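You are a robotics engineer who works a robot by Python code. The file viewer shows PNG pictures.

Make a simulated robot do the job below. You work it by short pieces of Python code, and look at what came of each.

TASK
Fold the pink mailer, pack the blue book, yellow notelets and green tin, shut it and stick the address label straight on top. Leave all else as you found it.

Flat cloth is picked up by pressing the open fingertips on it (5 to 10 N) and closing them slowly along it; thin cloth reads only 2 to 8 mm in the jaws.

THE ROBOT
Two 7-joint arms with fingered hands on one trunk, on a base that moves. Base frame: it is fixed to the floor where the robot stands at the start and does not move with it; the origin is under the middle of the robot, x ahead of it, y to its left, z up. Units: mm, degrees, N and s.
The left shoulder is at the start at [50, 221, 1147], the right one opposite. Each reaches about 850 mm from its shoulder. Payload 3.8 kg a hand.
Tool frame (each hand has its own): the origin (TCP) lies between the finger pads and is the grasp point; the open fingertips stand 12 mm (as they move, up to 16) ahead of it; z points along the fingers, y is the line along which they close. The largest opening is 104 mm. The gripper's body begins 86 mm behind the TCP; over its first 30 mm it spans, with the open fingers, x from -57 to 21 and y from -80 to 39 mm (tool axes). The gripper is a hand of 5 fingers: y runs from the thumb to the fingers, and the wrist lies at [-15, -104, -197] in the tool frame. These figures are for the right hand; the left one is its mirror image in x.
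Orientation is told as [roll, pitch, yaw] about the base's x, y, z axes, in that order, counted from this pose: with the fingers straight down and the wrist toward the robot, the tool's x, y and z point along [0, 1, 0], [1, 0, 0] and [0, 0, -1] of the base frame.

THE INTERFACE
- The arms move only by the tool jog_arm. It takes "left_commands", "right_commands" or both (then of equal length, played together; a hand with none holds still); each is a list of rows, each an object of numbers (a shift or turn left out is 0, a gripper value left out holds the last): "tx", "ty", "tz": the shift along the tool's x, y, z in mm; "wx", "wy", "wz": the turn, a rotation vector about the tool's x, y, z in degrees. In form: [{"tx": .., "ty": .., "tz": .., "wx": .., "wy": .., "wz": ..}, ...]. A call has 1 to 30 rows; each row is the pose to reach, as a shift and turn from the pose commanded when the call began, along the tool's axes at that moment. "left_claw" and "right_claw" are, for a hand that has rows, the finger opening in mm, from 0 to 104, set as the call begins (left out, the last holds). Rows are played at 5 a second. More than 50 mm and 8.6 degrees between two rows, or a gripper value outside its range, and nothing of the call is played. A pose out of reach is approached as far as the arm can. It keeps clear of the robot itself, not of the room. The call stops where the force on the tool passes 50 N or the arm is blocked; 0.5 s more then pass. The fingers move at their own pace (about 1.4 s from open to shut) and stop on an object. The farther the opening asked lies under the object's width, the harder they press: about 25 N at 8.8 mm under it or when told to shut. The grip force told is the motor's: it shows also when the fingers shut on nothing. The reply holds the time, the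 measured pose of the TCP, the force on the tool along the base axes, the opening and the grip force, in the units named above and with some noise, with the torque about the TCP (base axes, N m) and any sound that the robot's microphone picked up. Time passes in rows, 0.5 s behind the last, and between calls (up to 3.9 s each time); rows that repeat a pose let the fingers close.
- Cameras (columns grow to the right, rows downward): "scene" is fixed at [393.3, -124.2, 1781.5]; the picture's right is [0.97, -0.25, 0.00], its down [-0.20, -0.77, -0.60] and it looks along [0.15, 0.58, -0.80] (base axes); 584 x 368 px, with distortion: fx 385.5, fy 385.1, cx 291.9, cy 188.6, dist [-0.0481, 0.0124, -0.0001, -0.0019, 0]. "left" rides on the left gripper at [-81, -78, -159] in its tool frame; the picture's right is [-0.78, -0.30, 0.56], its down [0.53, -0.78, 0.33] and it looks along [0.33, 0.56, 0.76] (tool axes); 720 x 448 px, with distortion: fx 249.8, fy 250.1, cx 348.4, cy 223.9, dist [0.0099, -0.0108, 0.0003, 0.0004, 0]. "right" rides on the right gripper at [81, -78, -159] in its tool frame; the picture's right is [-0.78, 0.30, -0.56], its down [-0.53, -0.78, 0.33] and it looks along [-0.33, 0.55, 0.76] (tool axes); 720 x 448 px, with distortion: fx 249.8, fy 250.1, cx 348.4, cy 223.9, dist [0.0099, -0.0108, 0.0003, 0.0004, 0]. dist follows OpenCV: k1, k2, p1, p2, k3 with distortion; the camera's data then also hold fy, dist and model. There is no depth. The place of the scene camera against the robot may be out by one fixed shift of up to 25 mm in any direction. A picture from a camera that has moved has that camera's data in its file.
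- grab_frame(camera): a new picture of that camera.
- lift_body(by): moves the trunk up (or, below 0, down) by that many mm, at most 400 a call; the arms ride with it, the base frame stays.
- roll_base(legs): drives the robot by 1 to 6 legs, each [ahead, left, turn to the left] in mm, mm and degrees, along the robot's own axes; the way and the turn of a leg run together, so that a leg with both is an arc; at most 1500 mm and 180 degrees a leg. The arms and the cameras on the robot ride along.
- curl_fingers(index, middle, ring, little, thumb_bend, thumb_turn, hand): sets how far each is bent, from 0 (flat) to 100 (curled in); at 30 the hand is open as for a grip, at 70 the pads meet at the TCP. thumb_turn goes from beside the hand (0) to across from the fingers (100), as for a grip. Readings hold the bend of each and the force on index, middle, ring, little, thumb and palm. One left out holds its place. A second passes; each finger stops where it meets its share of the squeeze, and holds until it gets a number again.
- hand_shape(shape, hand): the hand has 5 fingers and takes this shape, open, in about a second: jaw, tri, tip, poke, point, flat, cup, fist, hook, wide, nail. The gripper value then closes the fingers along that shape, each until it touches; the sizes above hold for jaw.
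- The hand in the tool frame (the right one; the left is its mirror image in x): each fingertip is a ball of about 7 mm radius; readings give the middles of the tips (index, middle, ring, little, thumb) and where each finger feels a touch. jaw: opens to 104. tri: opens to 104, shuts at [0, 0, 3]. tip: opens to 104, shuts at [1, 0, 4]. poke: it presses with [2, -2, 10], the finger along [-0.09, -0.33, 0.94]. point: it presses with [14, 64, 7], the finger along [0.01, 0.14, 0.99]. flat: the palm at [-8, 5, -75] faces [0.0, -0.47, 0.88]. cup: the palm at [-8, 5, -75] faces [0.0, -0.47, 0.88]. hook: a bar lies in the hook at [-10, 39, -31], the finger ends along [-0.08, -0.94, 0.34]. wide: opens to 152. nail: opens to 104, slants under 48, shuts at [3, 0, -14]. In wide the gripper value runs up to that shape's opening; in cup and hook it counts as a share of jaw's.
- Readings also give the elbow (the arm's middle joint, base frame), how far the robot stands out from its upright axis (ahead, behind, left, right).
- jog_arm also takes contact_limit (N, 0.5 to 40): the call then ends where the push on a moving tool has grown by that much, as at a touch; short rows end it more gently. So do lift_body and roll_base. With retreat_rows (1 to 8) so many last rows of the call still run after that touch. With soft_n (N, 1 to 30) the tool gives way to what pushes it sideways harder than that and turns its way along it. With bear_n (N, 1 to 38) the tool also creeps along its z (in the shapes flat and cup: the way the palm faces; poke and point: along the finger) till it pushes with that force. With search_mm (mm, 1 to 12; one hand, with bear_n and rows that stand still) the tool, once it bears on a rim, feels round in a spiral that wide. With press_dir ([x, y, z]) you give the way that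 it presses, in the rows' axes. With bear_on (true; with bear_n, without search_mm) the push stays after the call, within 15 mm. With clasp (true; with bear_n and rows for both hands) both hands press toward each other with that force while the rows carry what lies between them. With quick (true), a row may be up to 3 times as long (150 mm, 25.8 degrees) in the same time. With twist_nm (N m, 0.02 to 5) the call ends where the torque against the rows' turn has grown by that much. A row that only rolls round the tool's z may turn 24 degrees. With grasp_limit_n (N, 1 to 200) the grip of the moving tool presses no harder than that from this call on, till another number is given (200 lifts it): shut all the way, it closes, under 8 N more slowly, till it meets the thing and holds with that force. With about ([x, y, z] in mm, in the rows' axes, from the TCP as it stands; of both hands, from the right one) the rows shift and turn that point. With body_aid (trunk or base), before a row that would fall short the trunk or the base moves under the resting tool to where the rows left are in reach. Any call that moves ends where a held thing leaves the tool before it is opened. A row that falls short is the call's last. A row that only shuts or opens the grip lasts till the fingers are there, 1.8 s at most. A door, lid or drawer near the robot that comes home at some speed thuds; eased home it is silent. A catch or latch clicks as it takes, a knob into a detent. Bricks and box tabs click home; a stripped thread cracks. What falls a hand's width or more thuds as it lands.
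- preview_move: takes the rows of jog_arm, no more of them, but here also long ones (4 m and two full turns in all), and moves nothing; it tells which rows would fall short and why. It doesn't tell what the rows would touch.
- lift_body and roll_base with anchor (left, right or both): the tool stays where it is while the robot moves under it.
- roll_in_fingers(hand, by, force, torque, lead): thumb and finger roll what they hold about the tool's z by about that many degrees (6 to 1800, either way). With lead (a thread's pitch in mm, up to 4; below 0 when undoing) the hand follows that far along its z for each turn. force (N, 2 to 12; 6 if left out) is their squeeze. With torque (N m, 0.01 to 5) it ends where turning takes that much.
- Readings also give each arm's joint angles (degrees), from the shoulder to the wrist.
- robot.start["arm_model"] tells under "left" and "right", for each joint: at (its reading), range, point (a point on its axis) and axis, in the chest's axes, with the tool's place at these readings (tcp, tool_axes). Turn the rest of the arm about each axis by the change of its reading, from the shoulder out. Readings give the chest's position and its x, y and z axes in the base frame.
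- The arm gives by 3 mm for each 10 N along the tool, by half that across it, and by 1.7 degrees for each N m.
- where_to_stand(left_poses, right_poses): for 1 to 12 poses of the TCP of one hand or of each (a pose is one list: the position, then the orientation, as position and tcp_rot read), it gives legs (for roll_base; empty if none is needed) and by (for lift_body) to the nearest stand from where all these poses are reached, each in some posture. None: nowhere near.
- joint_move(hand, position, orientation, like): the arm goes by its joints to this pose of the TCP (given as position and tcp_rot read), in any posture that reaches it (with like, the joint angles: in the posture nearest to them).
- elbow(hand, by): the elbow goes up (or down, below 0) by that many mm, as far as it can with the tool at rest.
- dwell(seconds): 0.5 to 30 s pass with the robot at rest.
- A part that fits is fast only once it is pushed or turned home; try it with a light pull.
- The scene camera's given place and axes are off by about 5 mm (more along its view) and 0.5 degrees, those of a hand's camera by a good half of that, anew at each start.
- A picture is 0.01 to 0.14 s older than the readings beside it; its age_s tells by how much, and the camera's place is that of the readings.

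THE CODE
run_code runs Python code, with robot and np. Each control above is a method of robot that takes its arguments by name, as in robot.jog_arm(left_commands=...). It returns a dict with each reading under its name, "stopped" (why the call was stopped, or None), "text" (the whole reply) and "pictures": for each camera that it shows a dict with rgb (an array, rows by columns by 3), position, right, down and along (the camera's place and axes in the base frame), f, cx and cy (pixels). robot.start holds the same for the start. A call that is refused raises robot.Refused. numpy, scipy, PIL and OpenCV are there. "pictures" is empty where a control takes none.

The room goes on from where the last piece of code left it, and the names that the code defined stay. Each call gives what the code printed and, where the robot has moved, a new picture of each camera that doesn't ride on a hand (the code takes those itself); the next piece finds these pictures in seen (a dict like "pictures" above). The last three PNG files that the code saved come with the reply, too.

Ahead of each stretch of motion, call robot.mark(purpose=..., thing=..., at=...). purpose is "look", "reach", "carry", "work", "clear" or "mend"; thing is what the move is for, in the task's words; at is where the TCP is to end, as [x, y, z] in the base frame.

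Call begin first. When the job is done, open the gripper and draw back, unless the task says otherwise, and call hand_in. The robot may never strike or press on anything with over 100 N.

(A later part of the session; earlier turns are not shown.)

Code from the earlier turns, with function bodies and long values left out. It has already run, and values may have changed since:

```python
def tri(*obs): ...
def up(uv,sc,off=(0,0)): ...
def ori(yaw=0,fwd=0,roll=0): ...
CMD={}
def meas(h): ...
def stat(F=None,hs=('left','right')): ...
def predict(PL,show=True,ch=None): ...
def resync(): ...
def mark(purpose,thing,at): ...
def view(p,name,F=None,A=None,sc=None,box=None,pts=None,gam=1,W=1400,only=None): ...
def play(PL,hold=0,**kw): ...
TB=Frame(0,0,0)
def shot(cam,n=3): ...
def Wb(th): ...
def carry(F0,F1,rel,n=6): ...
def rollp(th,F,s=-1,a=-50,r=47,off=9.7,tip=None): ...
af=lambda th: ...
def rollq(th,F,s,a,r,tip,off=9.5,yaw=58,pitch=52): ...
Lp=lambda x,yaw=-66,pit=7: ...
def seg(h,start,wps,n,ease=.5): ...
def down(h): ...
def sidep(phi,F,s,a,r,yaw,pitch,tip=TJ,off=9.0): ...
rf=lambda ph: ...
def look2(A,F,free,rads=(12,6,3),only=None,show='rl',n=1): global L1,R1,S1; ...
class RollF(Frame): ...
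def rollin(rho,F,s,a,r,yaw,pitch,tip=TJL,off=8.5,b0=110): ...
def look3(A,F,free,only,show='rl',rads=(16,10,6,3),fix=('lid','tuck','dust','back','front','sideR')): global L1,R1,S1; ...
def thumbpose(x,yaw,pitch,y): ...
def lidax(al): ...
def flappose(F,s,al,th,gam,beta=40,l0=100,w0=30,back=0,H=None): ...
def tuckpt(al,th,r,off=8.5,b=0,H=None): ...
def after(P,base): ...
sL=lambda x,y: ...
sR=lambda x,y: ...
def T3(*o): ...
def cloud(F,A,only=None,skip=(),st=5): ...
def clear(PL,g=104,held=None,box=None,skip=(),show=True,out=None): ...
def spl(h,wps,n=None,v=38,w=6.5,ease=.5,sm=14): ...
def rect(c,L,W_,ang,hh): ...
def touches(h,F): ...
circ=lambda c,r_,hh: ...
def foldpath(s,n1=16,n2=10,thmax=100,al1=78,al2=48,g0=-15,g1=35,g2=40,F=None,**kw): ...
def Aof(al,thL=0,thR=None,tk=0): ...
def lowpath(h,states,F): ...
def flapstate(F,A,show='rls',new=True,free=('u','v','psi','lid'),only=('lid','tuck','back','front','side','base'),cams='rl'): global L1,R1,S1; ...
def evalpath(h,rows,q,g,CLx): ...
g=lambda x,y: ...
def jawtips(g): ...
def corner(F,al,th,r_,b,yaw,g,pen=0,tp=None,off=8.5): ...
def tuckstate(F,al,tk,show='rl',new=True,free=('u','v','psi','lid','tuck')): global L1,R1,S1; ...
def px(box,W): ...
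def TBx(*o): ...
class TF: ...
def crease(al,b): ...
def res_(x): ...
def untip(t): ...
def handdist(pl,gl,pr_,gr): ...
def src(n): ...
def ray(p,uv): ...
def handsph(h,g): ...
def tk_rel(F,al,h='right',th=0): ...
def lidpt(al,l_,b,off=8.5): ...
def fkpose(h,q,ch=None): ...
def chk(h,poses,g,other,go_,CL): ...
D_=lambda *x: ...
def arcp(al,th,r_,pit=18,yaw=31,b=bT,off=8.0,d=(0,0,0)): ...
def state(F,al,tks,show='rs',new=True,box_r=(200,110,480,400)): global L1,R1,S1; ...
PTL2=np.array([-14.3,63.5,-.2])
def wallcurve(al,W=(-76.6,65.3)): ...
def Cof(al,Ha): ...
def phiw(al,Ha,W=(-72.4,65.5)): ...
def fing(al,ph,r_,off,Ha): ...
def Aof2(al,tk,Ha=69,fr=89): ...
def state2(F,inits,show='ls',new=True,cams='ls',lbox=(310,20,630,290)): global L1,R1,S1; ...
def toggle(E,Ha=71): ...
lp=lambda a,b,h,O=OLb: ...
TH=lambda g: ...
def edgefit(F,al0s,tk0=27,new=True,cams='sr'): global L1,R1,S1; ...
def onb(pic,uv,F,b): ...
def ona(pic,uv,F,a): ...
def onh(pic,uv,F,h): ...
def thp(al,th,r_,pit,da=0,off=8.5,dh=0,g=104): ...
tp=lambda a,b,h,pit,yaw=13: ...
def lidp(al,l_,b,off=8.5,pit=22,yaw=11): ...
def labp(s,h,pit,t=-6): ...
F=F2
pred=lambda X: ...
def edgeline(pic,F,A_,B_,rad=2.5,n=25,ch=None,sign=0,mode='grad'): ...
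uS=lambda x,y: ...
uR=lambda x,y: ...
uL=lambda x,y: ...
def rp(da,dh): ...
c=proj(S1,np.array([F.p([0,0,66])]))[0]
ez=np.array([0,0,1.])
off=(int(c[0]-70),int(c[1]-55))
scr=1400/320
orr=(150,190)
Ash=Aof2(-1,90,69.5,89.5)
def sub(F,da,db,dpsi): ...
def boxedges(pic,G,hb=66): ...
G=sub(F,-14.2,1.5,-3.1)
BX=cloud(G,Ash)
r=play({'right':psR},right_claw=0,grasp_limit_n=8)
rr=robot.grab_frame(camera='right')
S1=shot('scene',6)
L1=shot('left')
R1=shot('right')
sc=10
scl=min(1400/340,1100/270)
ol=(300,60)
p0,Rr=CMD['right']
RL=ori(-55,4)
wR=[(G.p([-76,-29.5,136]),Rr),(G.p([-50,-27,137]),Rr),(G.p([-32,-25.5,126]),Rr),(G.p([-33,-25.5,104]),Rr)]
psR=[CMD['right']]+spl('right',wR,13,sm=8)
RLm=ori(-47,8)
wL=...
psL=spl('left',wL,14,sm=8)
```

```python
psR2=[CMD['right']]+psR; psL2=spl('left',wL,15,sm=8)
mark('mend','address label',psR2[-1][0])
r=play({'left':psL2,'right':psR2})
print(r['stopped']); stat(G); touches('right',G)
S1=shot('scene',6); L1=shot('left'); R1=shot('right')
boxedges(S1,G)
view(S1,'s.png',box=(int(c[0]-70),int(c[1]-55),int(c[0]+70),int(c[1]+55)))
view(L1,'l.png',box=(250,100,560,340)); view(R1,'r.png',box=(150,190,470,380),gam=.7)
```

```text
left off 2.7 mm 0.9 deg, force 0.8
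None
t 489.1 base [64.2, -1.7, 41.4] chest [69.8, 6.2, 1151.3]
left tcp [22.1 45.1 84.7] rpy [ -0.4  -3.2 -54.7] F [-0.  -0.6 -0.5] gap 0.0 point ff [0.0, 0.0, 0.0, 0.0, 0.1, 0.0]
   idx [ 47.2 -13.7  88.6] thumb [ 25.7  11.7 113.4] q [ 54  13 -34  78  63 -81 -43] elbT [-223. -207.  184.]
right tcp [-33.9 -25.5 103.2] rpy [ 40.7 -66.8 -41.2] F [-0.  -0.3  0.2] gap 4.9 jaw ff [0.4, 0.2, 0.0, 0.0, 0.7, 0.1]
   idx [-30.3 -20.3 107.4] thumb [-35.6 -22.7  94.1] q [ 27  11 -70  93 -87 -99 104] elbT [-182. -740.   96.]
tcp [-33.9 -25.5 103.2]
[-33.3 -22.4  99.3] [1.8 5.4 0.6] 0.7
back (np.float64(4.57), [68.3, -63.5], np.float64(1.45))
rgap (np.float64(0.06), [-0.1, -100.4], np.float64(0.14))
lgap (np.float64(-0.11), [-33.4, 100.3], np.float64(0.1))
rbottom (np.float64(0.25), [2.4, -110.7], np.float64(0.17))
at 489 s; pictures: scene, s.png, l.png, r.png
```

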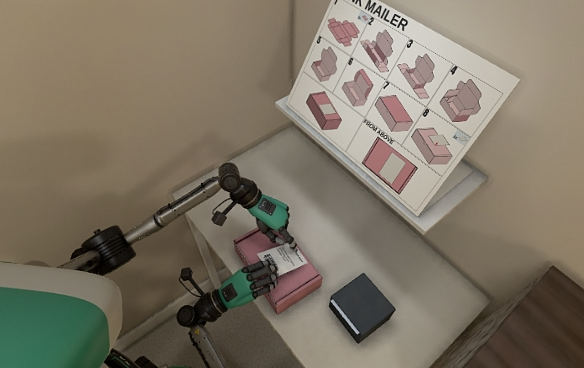

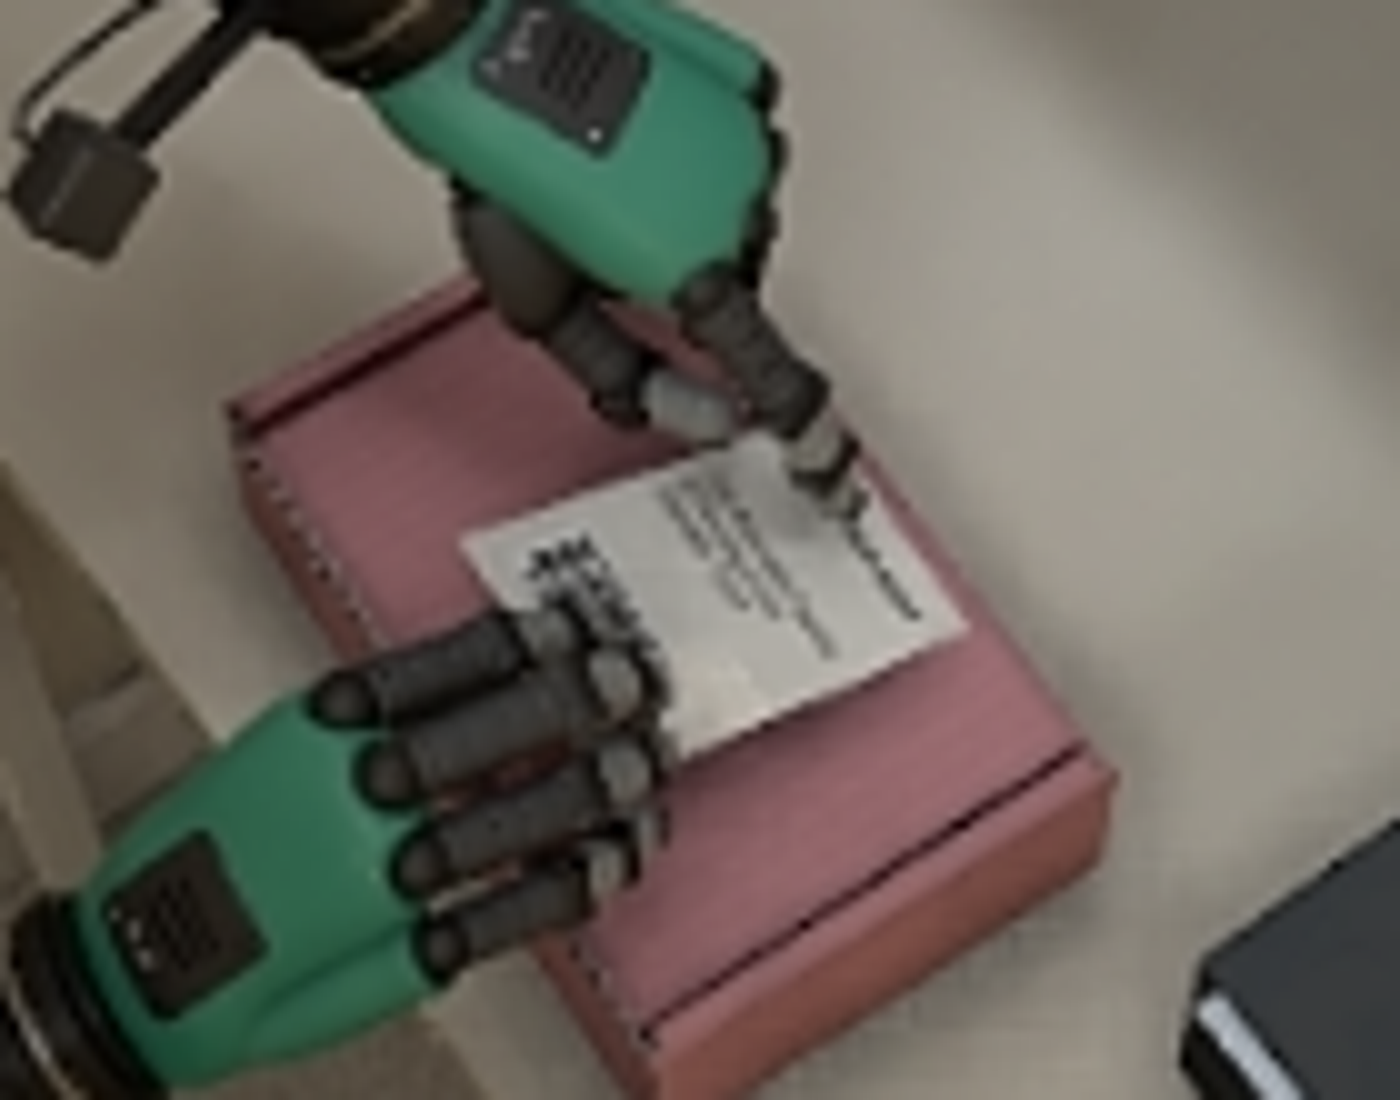

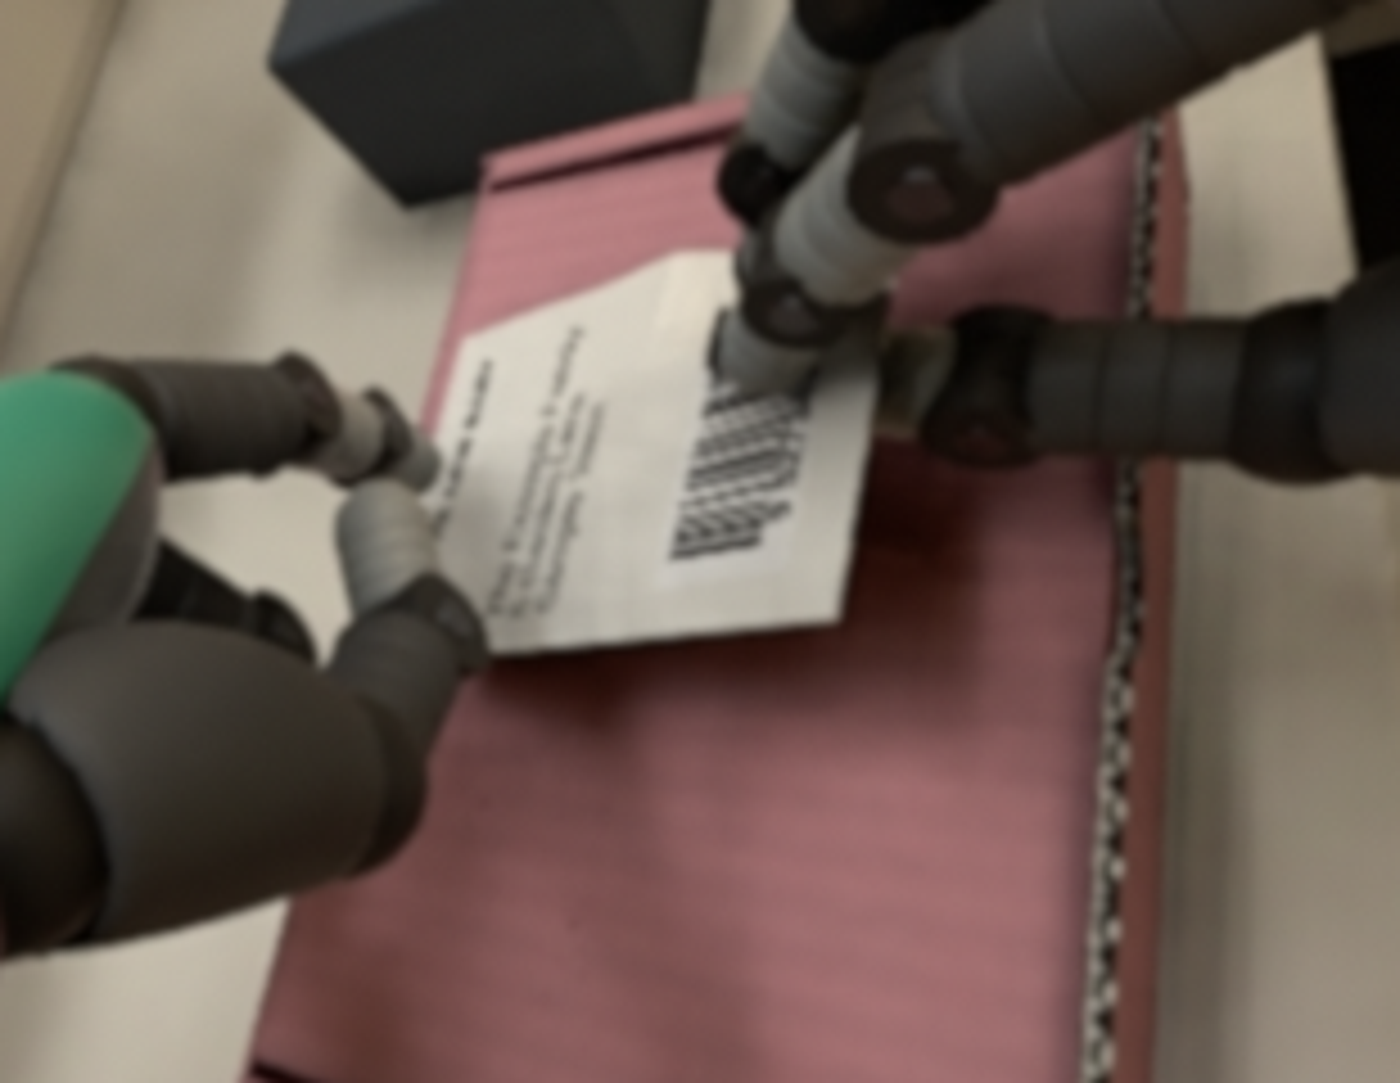

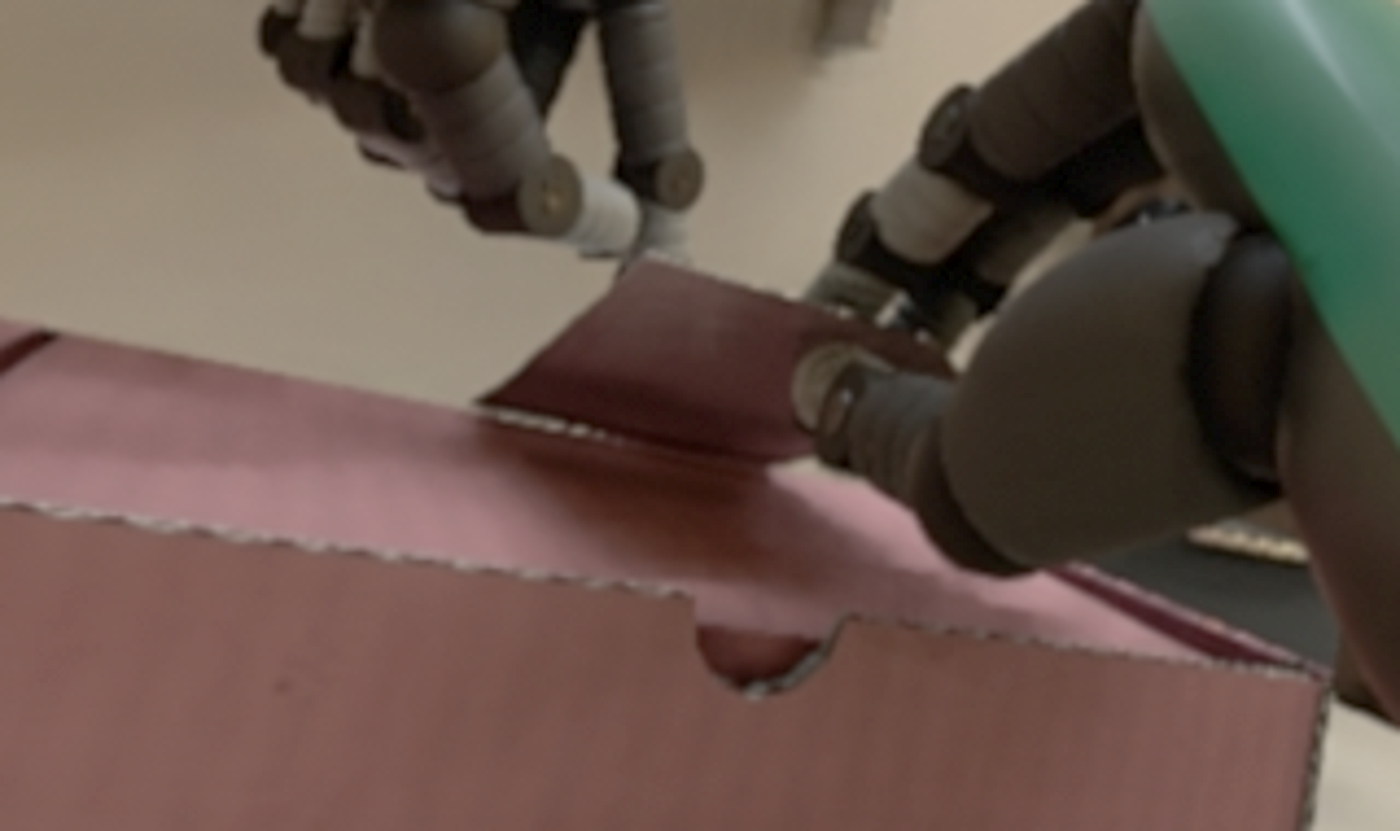

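```python
scl=min(1400/310,1100/240); ol=(250,100)
for n,a_,b_ in [('nearL',(459,540),(840,622)),('farR',(971,628),(463,340))]:
    x,e=tri((S1,up(a_,sc,off)),(L1,up(b_,scl,ol))); print(n,G.inv(x).round(1),e)
for n,a_,b_ in [('nearL',(459,540),(640,256)),('farL',(815,415),(474,403))]:
    x,e=tri((S1,up(a_,sc,off)),(R1,up(b_,scr,orr))); print('SR',n,G.inv(x).round(1),e)
print('farR',onh(S1,up((971,628),sc,off),G,66))
print('far edge',edgeline(S1,G,[60,-18,67.5],[60,-54,66],ch=[0,1,0],rad=1.3))
print('right edge',edgeline(S1,G,[57,-57,66.5],[-10,-57,88],ch=[0,1,0],rad=1.5))
print('left edge',edgeline(S1,G,[30,19,76],[-44,20,103],ch=[0,1,0],rad=1.5))
print('L far edge',edgeline(L1,G,[59,-25,67],[59,-53,66],ch=[0,1,0],rad=3))
print('L box back',edgeline(L1,G,[66.5,-30,66],[66.5,-85,66],ch=[0,1,0],rad=2))
```

```text
nearL [-44.9  22.6 102. ] [0.5, 0.5]
farR [ 62.8 -56.1  64.4] [0.9, 0.9]
SR nearL [-46.   21.3 105.7] [0.5, 0.5]
SR farL [61.5 17.3 69.2] [0.1, 0.1]
farR [ 61.5 -57.2  66. ]
far edge (np.float64(-0.41), [61.5, -35.9], np.float64(0.18))
right edge (np.float64(0.07), [23.5, -56.8], np.float64(0.32))
left edge (np.float64(-1.3), [-6.4, 21.3], np.float64(0.21))
L far edge (np.float64(11.72), [60.2, -39.4], np.float64(3.09))
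L box back (np.float64(7.69), [66.4, -56.5], np.float64(1.47))
at 489 s; pictures: none, as the robot has not moved
```

```python
resync()
ps=seg('left',CMD['left'],[G.pose([44,-17,75.5],RL,PTL2)],4,.4)
mark('work','address label',G.pose([44,-17,72],RL,PTL2)[0])
r=play({'left':ps},contact_limit=6)
r=play({'left':[CMD['left']]*8},bear_n=15,press_dir=down('left'),bear_on=True)
print(r['stopped']); stat(G); touches('left',G); touches('right',G); print(r['text'][-500:])
S1=shot('scene',6); L1=shot('left'); R1=shot('right')
view(S1,'s.png',box=(int(c[0]-70),int(c[1]-55),int(c[0]+70),int(c[1]+55)))
view(L1,'l.png',box=(250,100,560,340)); view(R1,'r.png',box=(150,190,470,380),gam=.7)
print('far edge',edgeline(S1,G,[59,-25,66],[59,-54,66],ch=[0,1,0],rad=1.3))
print('right edge',edgeline(S1,G,[57,-57,66],[25,-57,66],ch=[0,1,0],rad=1.5))
```

```text
left off 2.8 mm 0.4 deg, force 0.3
None
t 492.4 base [64.3, -1.7, 41.4] chest [69.7, 6.0, 1151.2]
left tcp [20.1 42.1 64.5] rpy [  0.   -6.2 -55.4] F [-2.1  2.8 13.9] gap 0.0 point ff [15.0, 0.0, 0.0, 0.1, 0.0, 0.0]
   idx [ 44.6 -18.2  71.9] thumb [22.2  9.8 94.6] q [ 51  13 -34  77  64 -78 -46] elbT [-232. -207.  175.]
right tcp [-33.9 -25.7 102.7] rpy [ 40.9 -66.7 -41.3] F [-0.2  0.5 -0.1] gap 3.7 jaw ff [0.5, 0.2, 0.1, 0.1, 0.6, 0.1]
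   idx [-30.2 -20.1 105.6] thumb [-35.4 -22.7  92.1] q [ 27  11 -70  93 -87 -99 104] elbT [-181. -741.   95.]
tcp [20.1 42.1 64.5]
[ 45.3 -21.9  67.9] [-1.5  3.   4.4] 15.0
tcp [-33.9 -25.7 102.7]
[-33.4 -20.4  99.8] [-2.  -6.2 -1.3] 0.5
[-31.  -22.8  98.4] [1.8 7.1 2.3] 0.6
 2.9], [-10.2, 4.3, 2.7], [-28.2, -0.5, 0.7], [-42.9, 2.8, -12.0], [0.1, -10.9, 1.9]]
right_touch: [[4.4, -3.9, 1.6], -, -, -, [1.9, -3.8, 4.2]]
right_joint angles: [26.9, 11.2, -70.0, 93.1, -87.0, -98.7, 103.7]
right_elbow: [344.7, -86.4, 873.2]
trunk travel left (down, up): [-224.0, 232.0]
robot x, y, heading: [64.3, -1.7, 41.4]
stands out: [624.0, 365.0, 362.0, 359.0]
chest position: [69.7, 6.0, 1151.2]
chest axes: [[0.7414, 0.6562, -0.1408], [-0.6628, 0.7488, -0.0007], [0.105, 0.0938, 0.99]]
far edge (np.float64(-1.36), [58.0, -39.6], np.float64(0.11))
right edge (np.float64(-0.37), [41.0, -57.3], np.float64(0.12))
at 492 s; pictures: scene, s.png, l.png, r.png
```

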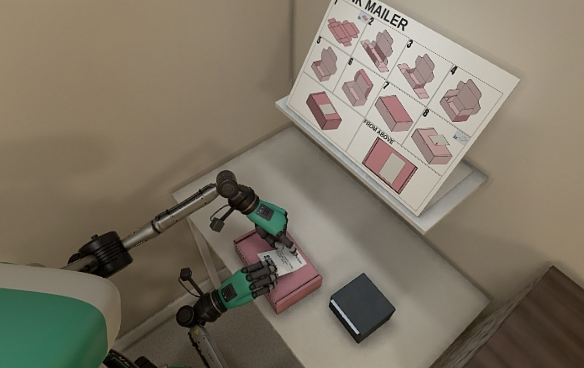

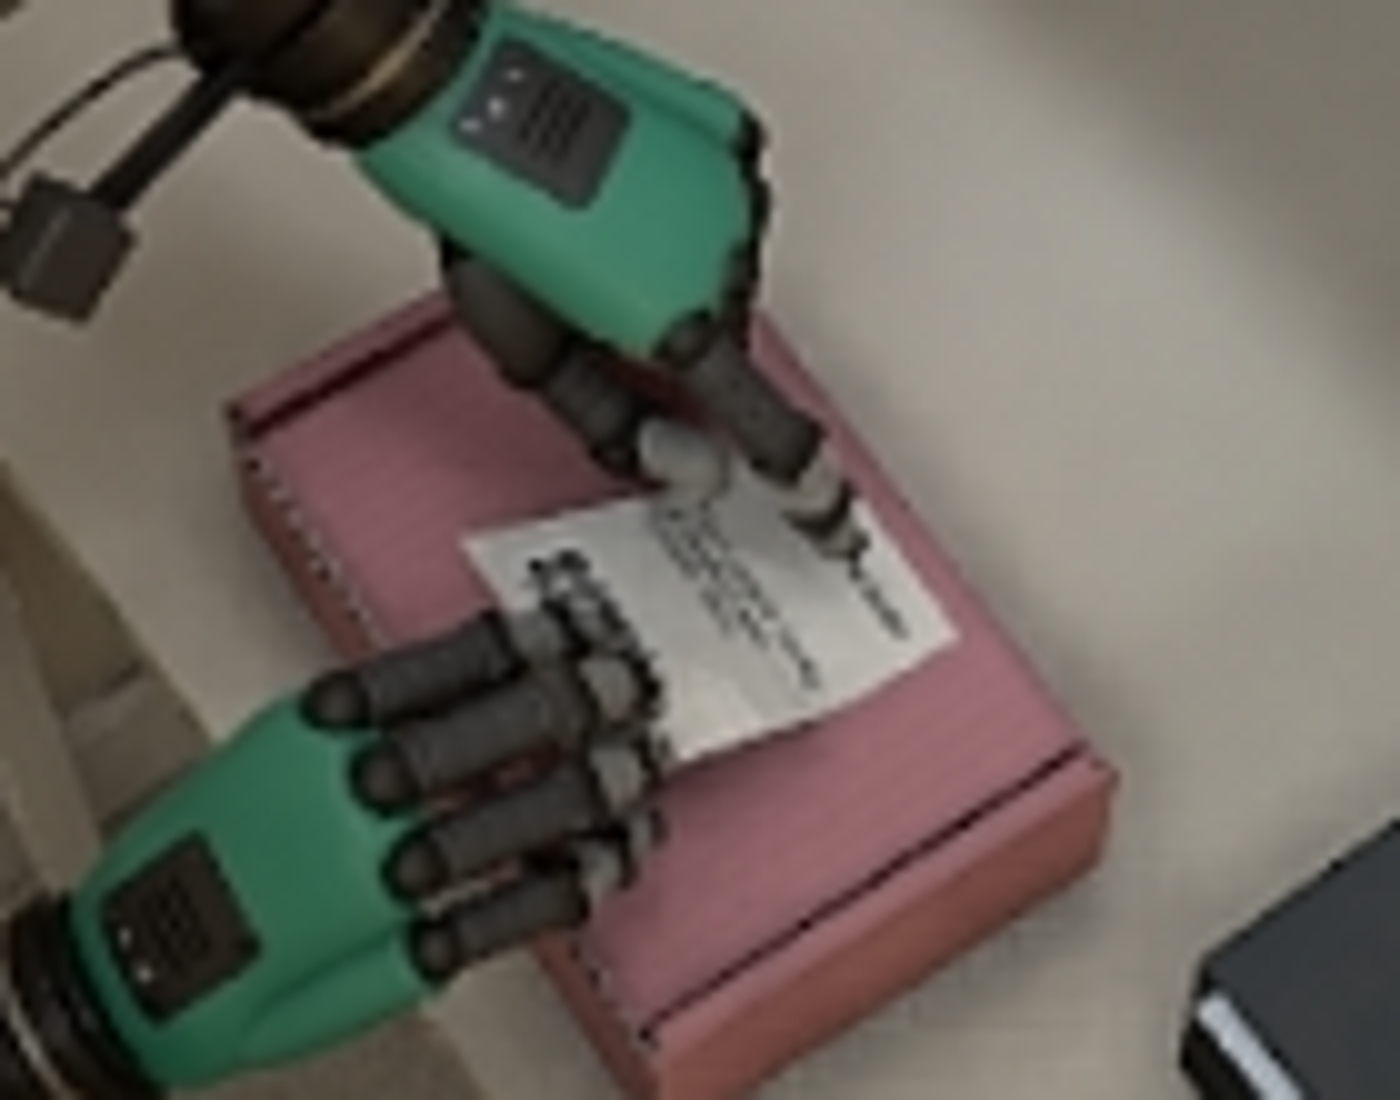

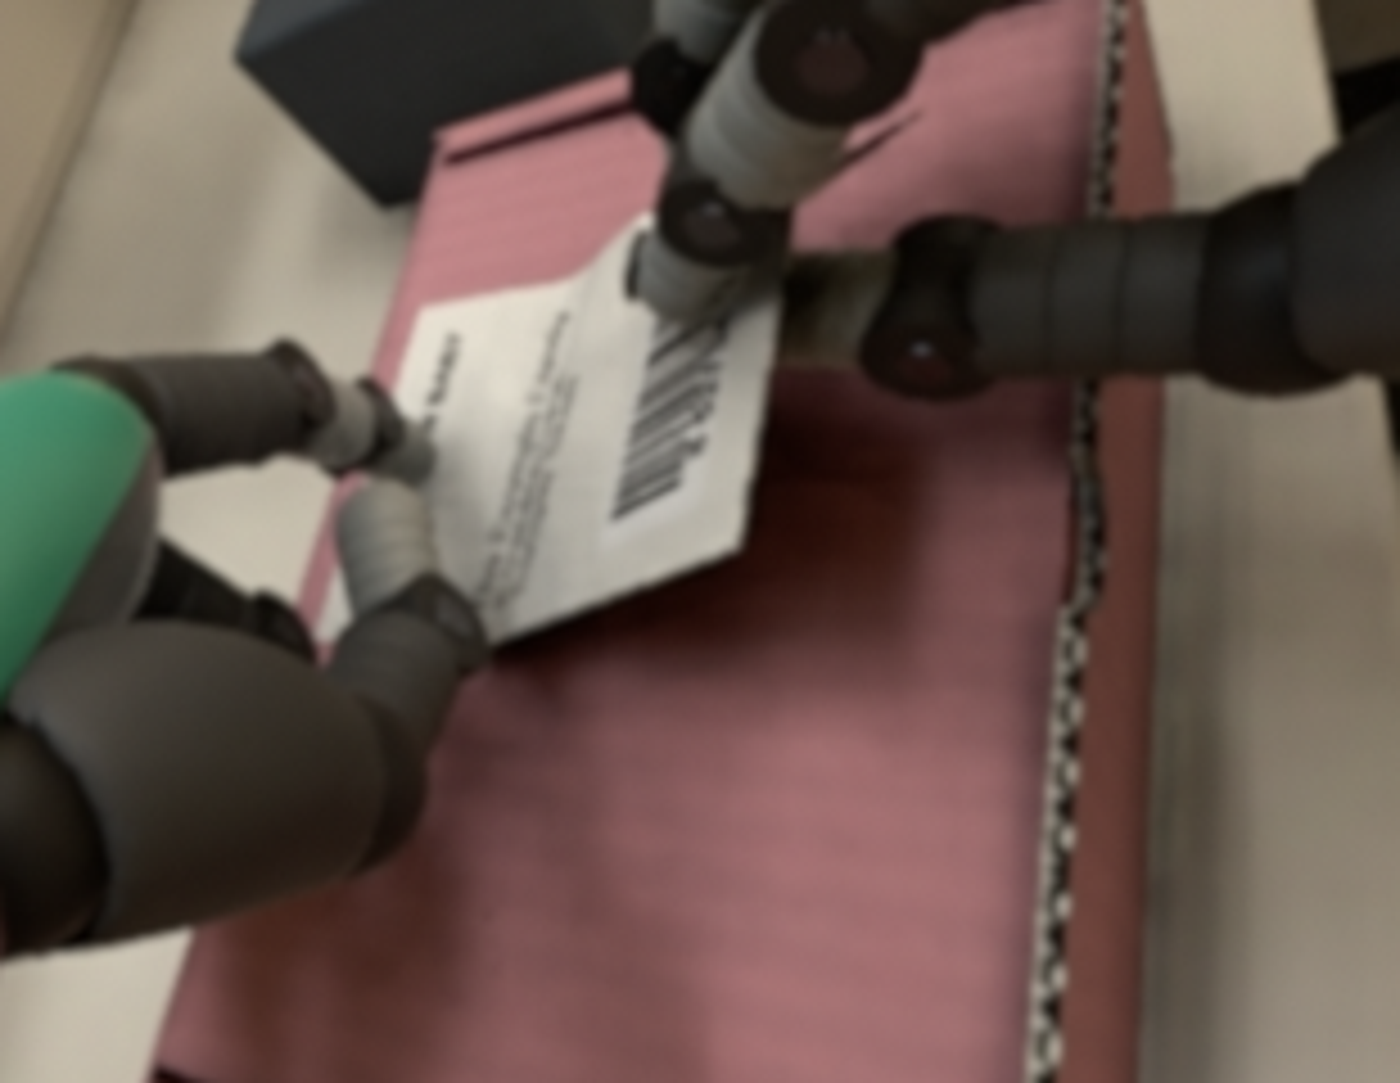

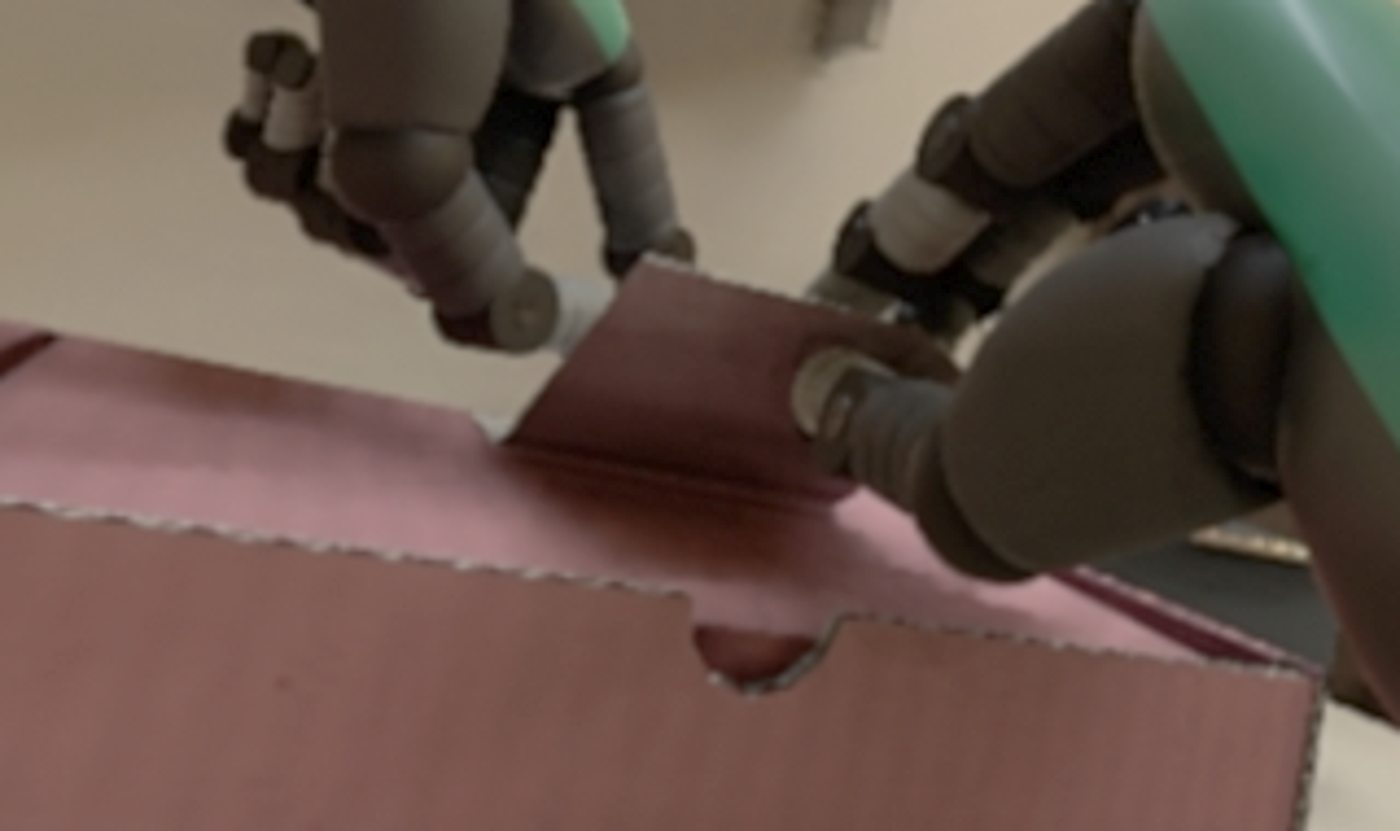

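```python
CMD['right']=meas('right'); p0,Rr=CMD['right']; ea=G.R[:,0]; eb=G.R[:,1]
ds=[0,0,2,4,6,8,10.5,13,16,19,22,26,30,34]
psR=[(p0-ea*d+ez*d*.03,Rr) for d in ds]
clear({'right':psR},16,box=BX)
mark('clear','address label',psR[-1][0])
r=play({'right':psR},right_claw=16,grasp_limit_n=200,contact_limit=7)
print(r['stopped']); stat(G); touches('left',G); touches('right',G)
S1=shot('scene',6); L1=shot('left'); R1=shot('right')
view(S1,'s.png',box=(int(c[0]-70),int(c[1]-55),int(c[0]+70),int(c[1]+55)))
view(L1,'l.png',box=(250,100,560,340)); view(R1,'r.png',box=(150,190,470,380),gam=.7)
print('far edge',edgeline(S1,G,[58,-25,66],[58,-54,66],ch=[0,1,0],rad=1.3))
print('right edge',edgeline(S1,G,[57,-57,66],[25,-57,66],ch=[0,1,0],rad=1.5))
```

```text
pred right 14 rows; err 0.0 q [  25   10  -73   95  -90 -102  102] elb [-196. -739.   90.] elb v -740.0 -739.0 wr v max -411.0 wr [-183. -411.   63.]
right {'lid': (16, 3, 18), 'front': (11, 6, 19)} maxdq 0.0
  right off 2.5 mm 0.1 deg, force 1.0
None
t 497.3 base [64.2, -1.7, 41.4] chest [69.8, 5.7, 1151.2]
left tcp [22.9 41.  66.4] rpy [  0.   -6.3 -55.3] F [-0.1  0.6 15.8] gap 0.0 point ff [15.3, 0.0, 0.0, 0.1, 0.0, 0.0]
   idx [ 46.8 -18.3  73.3] thumb [25.   8.8 96.5] q [ 51  13 -34  77  64 -78 -46] elbT [-232. -207.  175.]
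right tcp [-65.6 -25.6 104.6] rpy [ 40.9 -66.8 -41.3] F [-0.3 -0.3  0.9] gap 17.0 jaw ff [0.1, 0.0, 0.0, 0.0, 0.0, 0.0]
   idx [-57.1 -23.7 118.3] thumb [-67.3 -21.9  89.5] q [  24   10  -72   95  -90 -101  102] elbT [-195. -739.   89.]
tcp [22.9 41.  66.4]
[ 46.8 -22.1  68.5] [-2.2  2.6  5.1] 15.3
tcp [-65.6 -25.6 104.6]
far edge (np.float64(-1.21), [58.0, -39.5], np.float64(0.12))
right edge (np.float64(-0.81), [41.0, -57.2], np.float64(0.13))
at 497 s; pictures: scene, s.png, l.png, r.png
```

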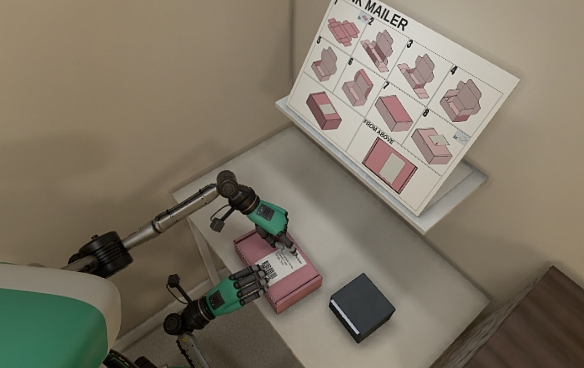

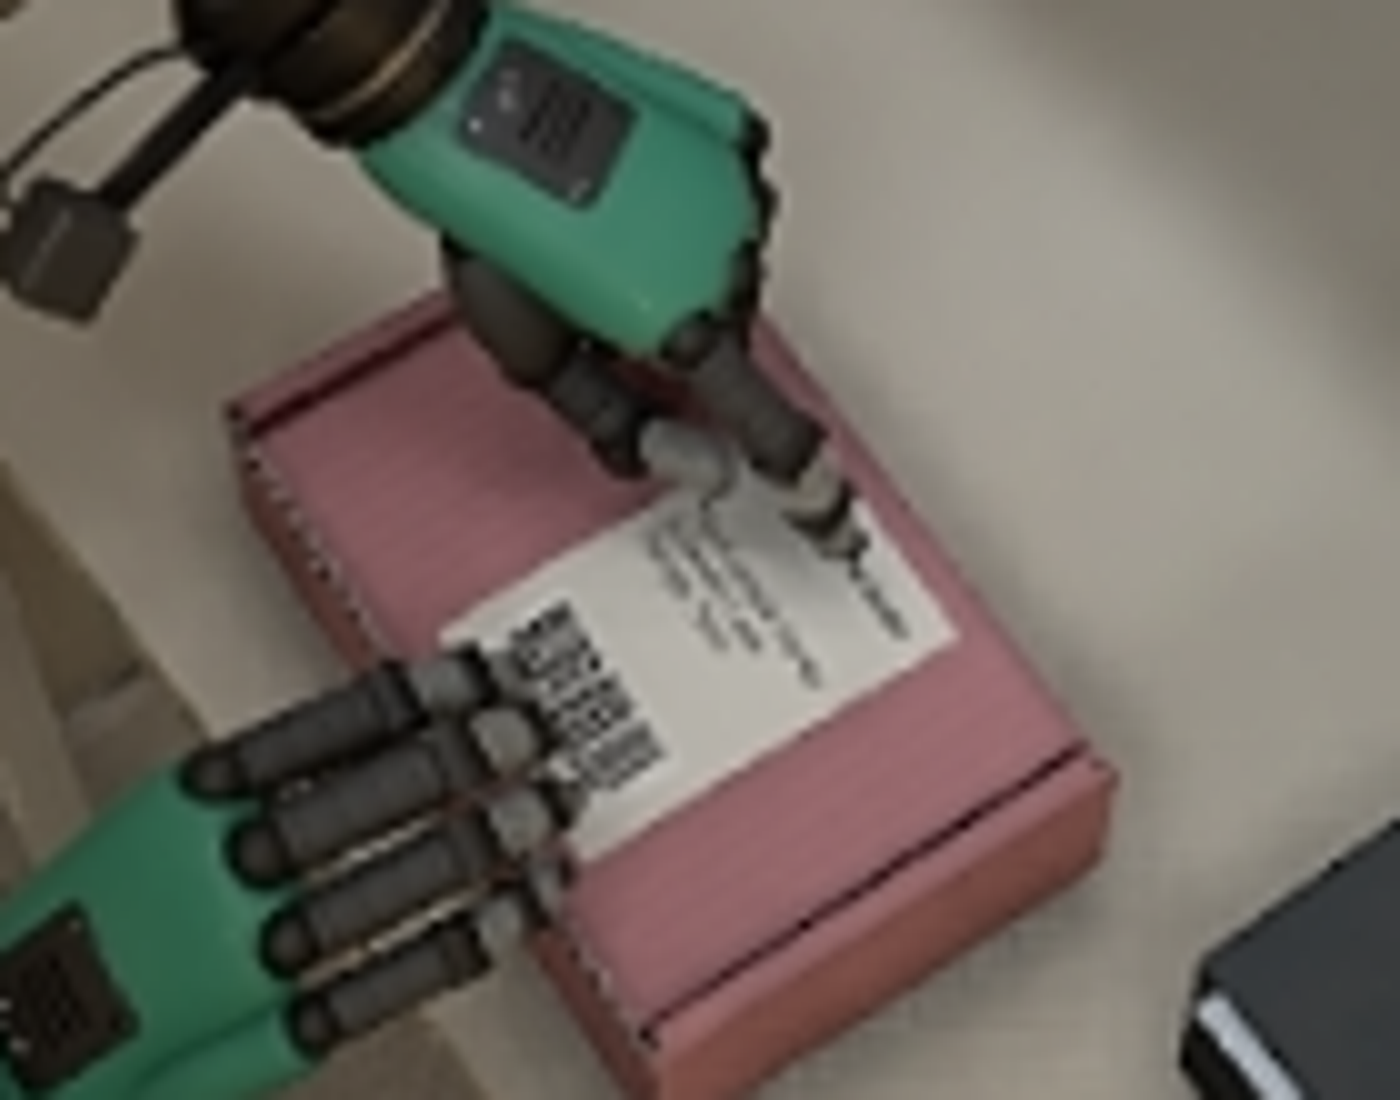

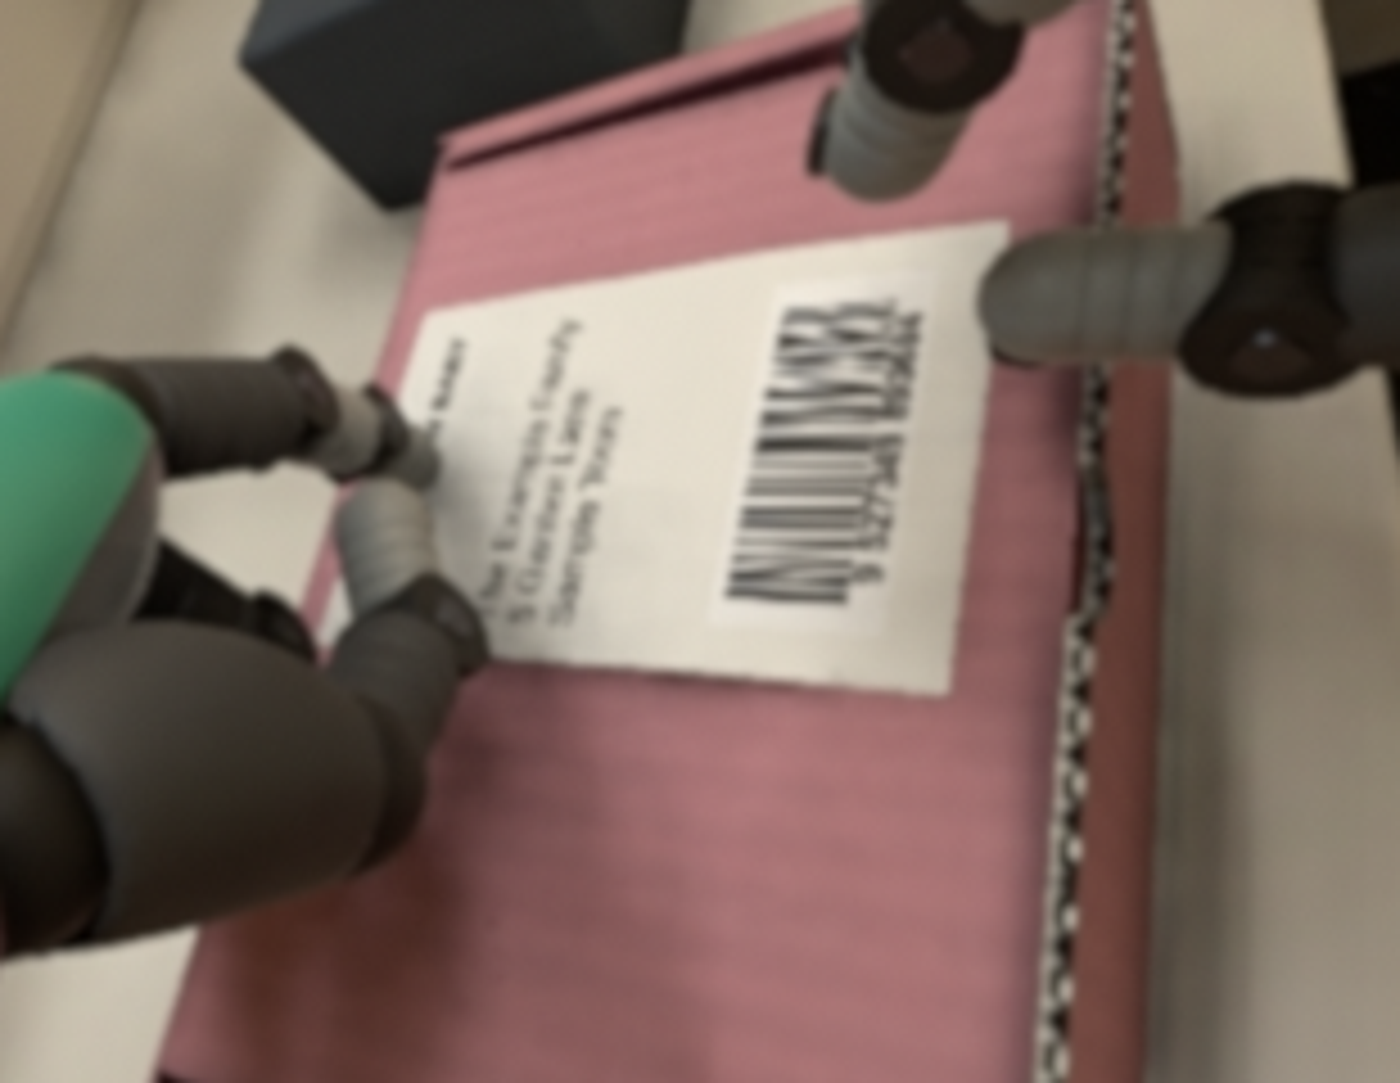

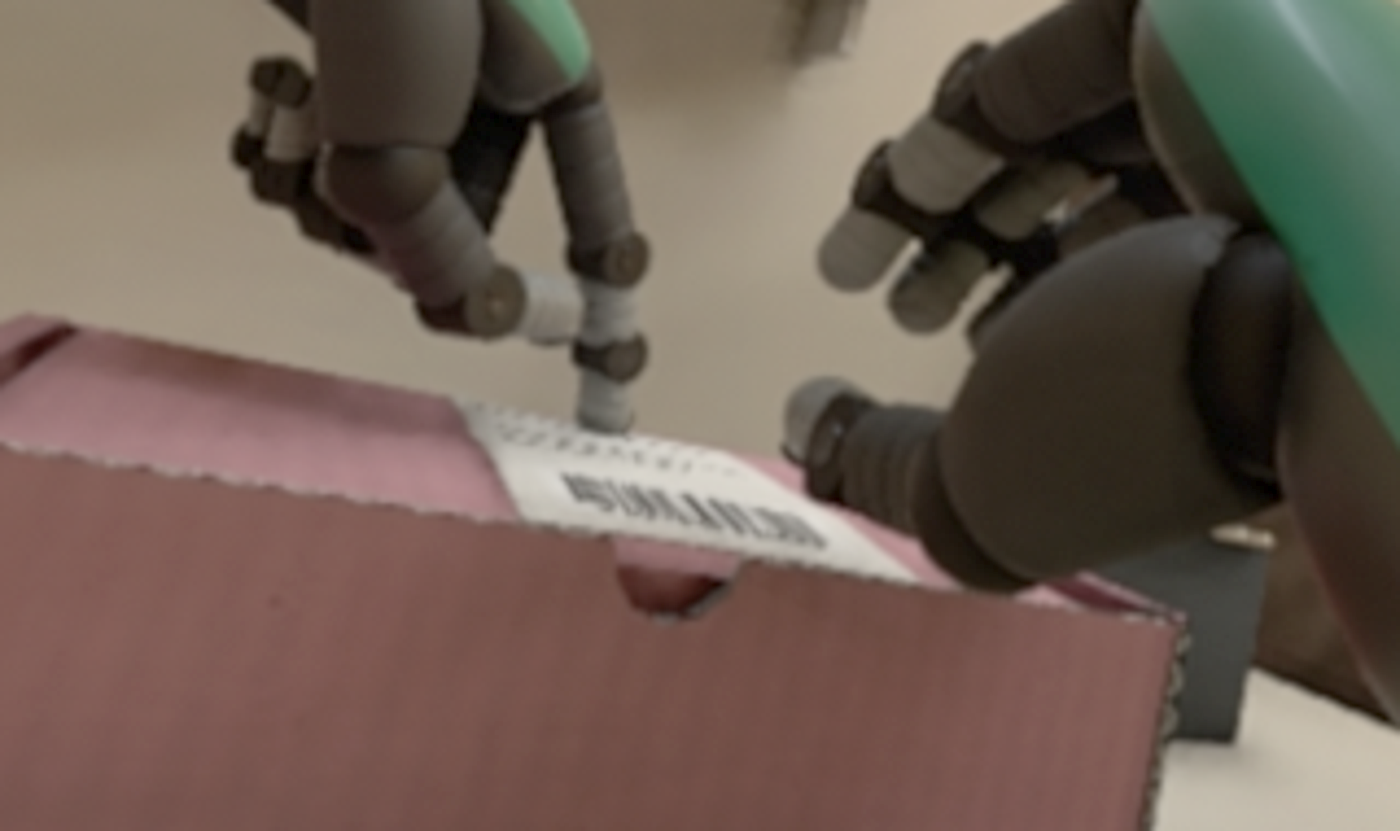

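```python
CMD['right']=meas('right'); p0,Rr=CMD['right']
print('near edge',edgeline(L1,G,[-57,15,64],[-57,-20,64],ch=[0,1,0],rad=4)); print('right edge',edgeline(S1,G,[55,-57,66],[-52,-56,64],ch=[0,1,0],rad=1.5))
print('table edge a',G.inv(TB.p([0,G.inv(G.o)[1]-440,0])), TB.inv(G.p([-70.5,-25,0])))
for Rn,nm in [(G.R.T@Rr,'same'),(ori(0,60,0),'60'),(ori(5,50,0),'50')]:
    wR=[(G.p([-92,-26,98]),Rr),G.pose([-95,-24,70],Rn),G.pose([-85,-22,50],Rn)]
    psR=spl('right',wR,9,sm=8)
    print(nm); clear({'right':psR+[G.pose([-80,-22,50],Rn)]},0,box=BX)
    pe=G.pose([-80,-22,50],Rn)
    print([G.inv(pe[0]+pe[1]@np.array(t)).round() for t in [[6,7,4],[-11,7,4],[-27,8,0],[0,-8,3]]],[handdist(G.pose([a,-18,71],RL,PTL2),'pt',pe,0) for a in (0,-30,-52)])
predict({'left':[G.pose([a,-18,71],RL,PTL2) for a in (40,20,0,-20,-40,-52)]})
```

```text
near edge (np.float64(-1.12), [-56.5, -2.6], np.float64(0.07))
right edge (np.float64(-0.73), [1.5, -56.5], np.float64(0.21))
table edge a [-102.54792168  -32.31635333    0.        ] [  32.57304594 -435.57337728    0.        ]
same
pred right 10 rows; err 0.0 q [  23    7  -74   84  -91 -104  110] elb [-211. -726.   85.] elb v -739.0 -726.0 wr v max -406.0 wr [-195. -406.    9.]
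right {'table': (31, 9, 19), 'front': (-5, 9, 0)} maxdq 2.0
[array([-74., -18.,  57.]), array([-75., -34.,  52.]), array([-79., -50.,  50.]), array([-80., -20.,  42.])] [np.float64(48.0), np.float64(32.0), np.float64(12.0)]
60
pred right 10 rows; err 0.0 q [ 21  12 -73  98 -81 -95  89] elb [-209. -755.   85.] elb v -756.0 -737.0 wr v max -409.0 wr [-200. -427.   58.]
right {'table': (35, 9, 18), 'front': (-6, 9, 5)} maxdq 3.0
[array([-73., -16.,  54.]), array([-73., -33.,  54.]), array([-76., -49.,  57.]), array([-81., -22.,  42.])] [np.float64(44.0), np.float64(24.0), np.float64(12.0)]
50
pred right 10 rows; err 0.0 q [ 20  16 -70 108 -70 -90  83] elb [-208. -775.   87.] elb v -775.0 -738.0 wr v max -410.0 wr [-195. -446.   97.]
right {'table': (35, 8, 18), 'front': (-8, 9, 5)} maxdq 4.0
[array([-73., -15.,  53.]), array([-72., -32.,  53.]), array([-73., -48.,  56.]), array([-83., -22.,  42.])] [np.float64(41.0), np.float64(21.0), np.float64(9.0)]
pred left 6 rows; err 0.0 q [ 37  25 -31 104  64 -81 -36] elb [-310. -170.  143.] elb v -206.0 -170.0 wr v max -259.0 wr [ -13. -259.  256.]
at 497 s; pictures: none, as the robot has not moved
```

```python
Rn=ori(0,62,0)
wR=[(G.p([-91,-27,98]),Rr),G.pose([-97,-31,68],Rn),G.pose([-91,-33,44],Rn)]
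psR=spl('right',wR,9,sm=8)
pe=G.pose([-84,-33,44],Rn)
clear({'right':psR},8,box=BX); print([handdist(G.pose([a,-18,71],RL,PTL2),'pt',pe,0) for a in (0,-30,-52)])
mark('reach','pink mailer',pe[0])
r=play({'right':psR},right_claw=4)
pc,Rc=CMD['right']
r=play({'right':[(pc+ea*d,Rc) for d in (2.5,4.5,6,7.5,9,10.5,12)]},contact_limit=1.5)
print(r['stopped']); stat(G); touches('right',G)
S1=shot('scene',6); boxedges(S1,G)
view(S1,'s.png',box=(int(c[0]-70),int(c[1]-55),int(c[0]+70),int(c[1]+55)))
```

```text
pred right 9 rows; err 0.0 q [ 20  14 -74  98 -84 -97  91] elb [-214. -764.   85.] elb v -764.0 -739.0 wr v max -411.0 wr [-212. -437.   44.]
right {'table': (25, 8, 18), 'front': (3, 8, 0)} maxdq 3.0
[np.float64(56.0), np.float64(37.0), np.float64(19.0)]
STOPPED: stopped in row 4 (right hand): the force on the tool changed by as much as was asked; the commanded pose now lies on the row's line, as far along as the tool got
  > stopped in row 4 (right hand): the force on the tool changed by as much as was asked; the commanded pose now lies on the row's line, as far along as the tool got
stopped in row 4 (right hand): the force on the tool changed by as much as was asked; the commanded pose now lies on the row's line, as far along as the tool got
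t 500.9 base [64.2, -1.7, 41.4] chest [68.1, 4.9, 1151.1]
left tcp [22.9 40.6 66.4] rpy [  0.   -6.3 -55.3] F [-0.5  0.7 15. ] gap 96.0 point ff [14.8, 0.1, 0.1, 0.1, 0.1, 0.0]
   idx [ 46.9 -18.7  73.3] thumb [25.1  8.3 96.5] q [ 51  13 -34  77  64 -78 -46] elbT [-234. -210.  175.]
right tcp [-85.9 -32.2  44.6] rpy [ -0.  -61.9  -0.3] F [-0.4  0.4 -0.3] gap 2.2 jaw ff [1.1, 0.1, 0.1, 0.0, 0.1, 0.1]
   idx [-78.7 -26.7  49.6] thumb [-88.6 -32.5  34.5] q [ 20  14 -74  98 -83 -96  91] elbT [-209. -761.   84.]
tcp [-85.9 -32.2  44.6]
[-70.8 -29.3  46.7] [-2.5  1.1  8.4] 1.1
back (np.float64(0.14), [69.2, -63.4], np.float64(0.21))
rgap (np.float64(0.04), [-0.1, -100.5], np.float64(0.14))
lgap (np.float64(-0.22), [-33.4, 100.1], np.float64(0.14))
rbottom (np.float64(0.14), [-0.1, -110.7], np.float64(0.21))
at 501 s; pictures: scene, s.png
```

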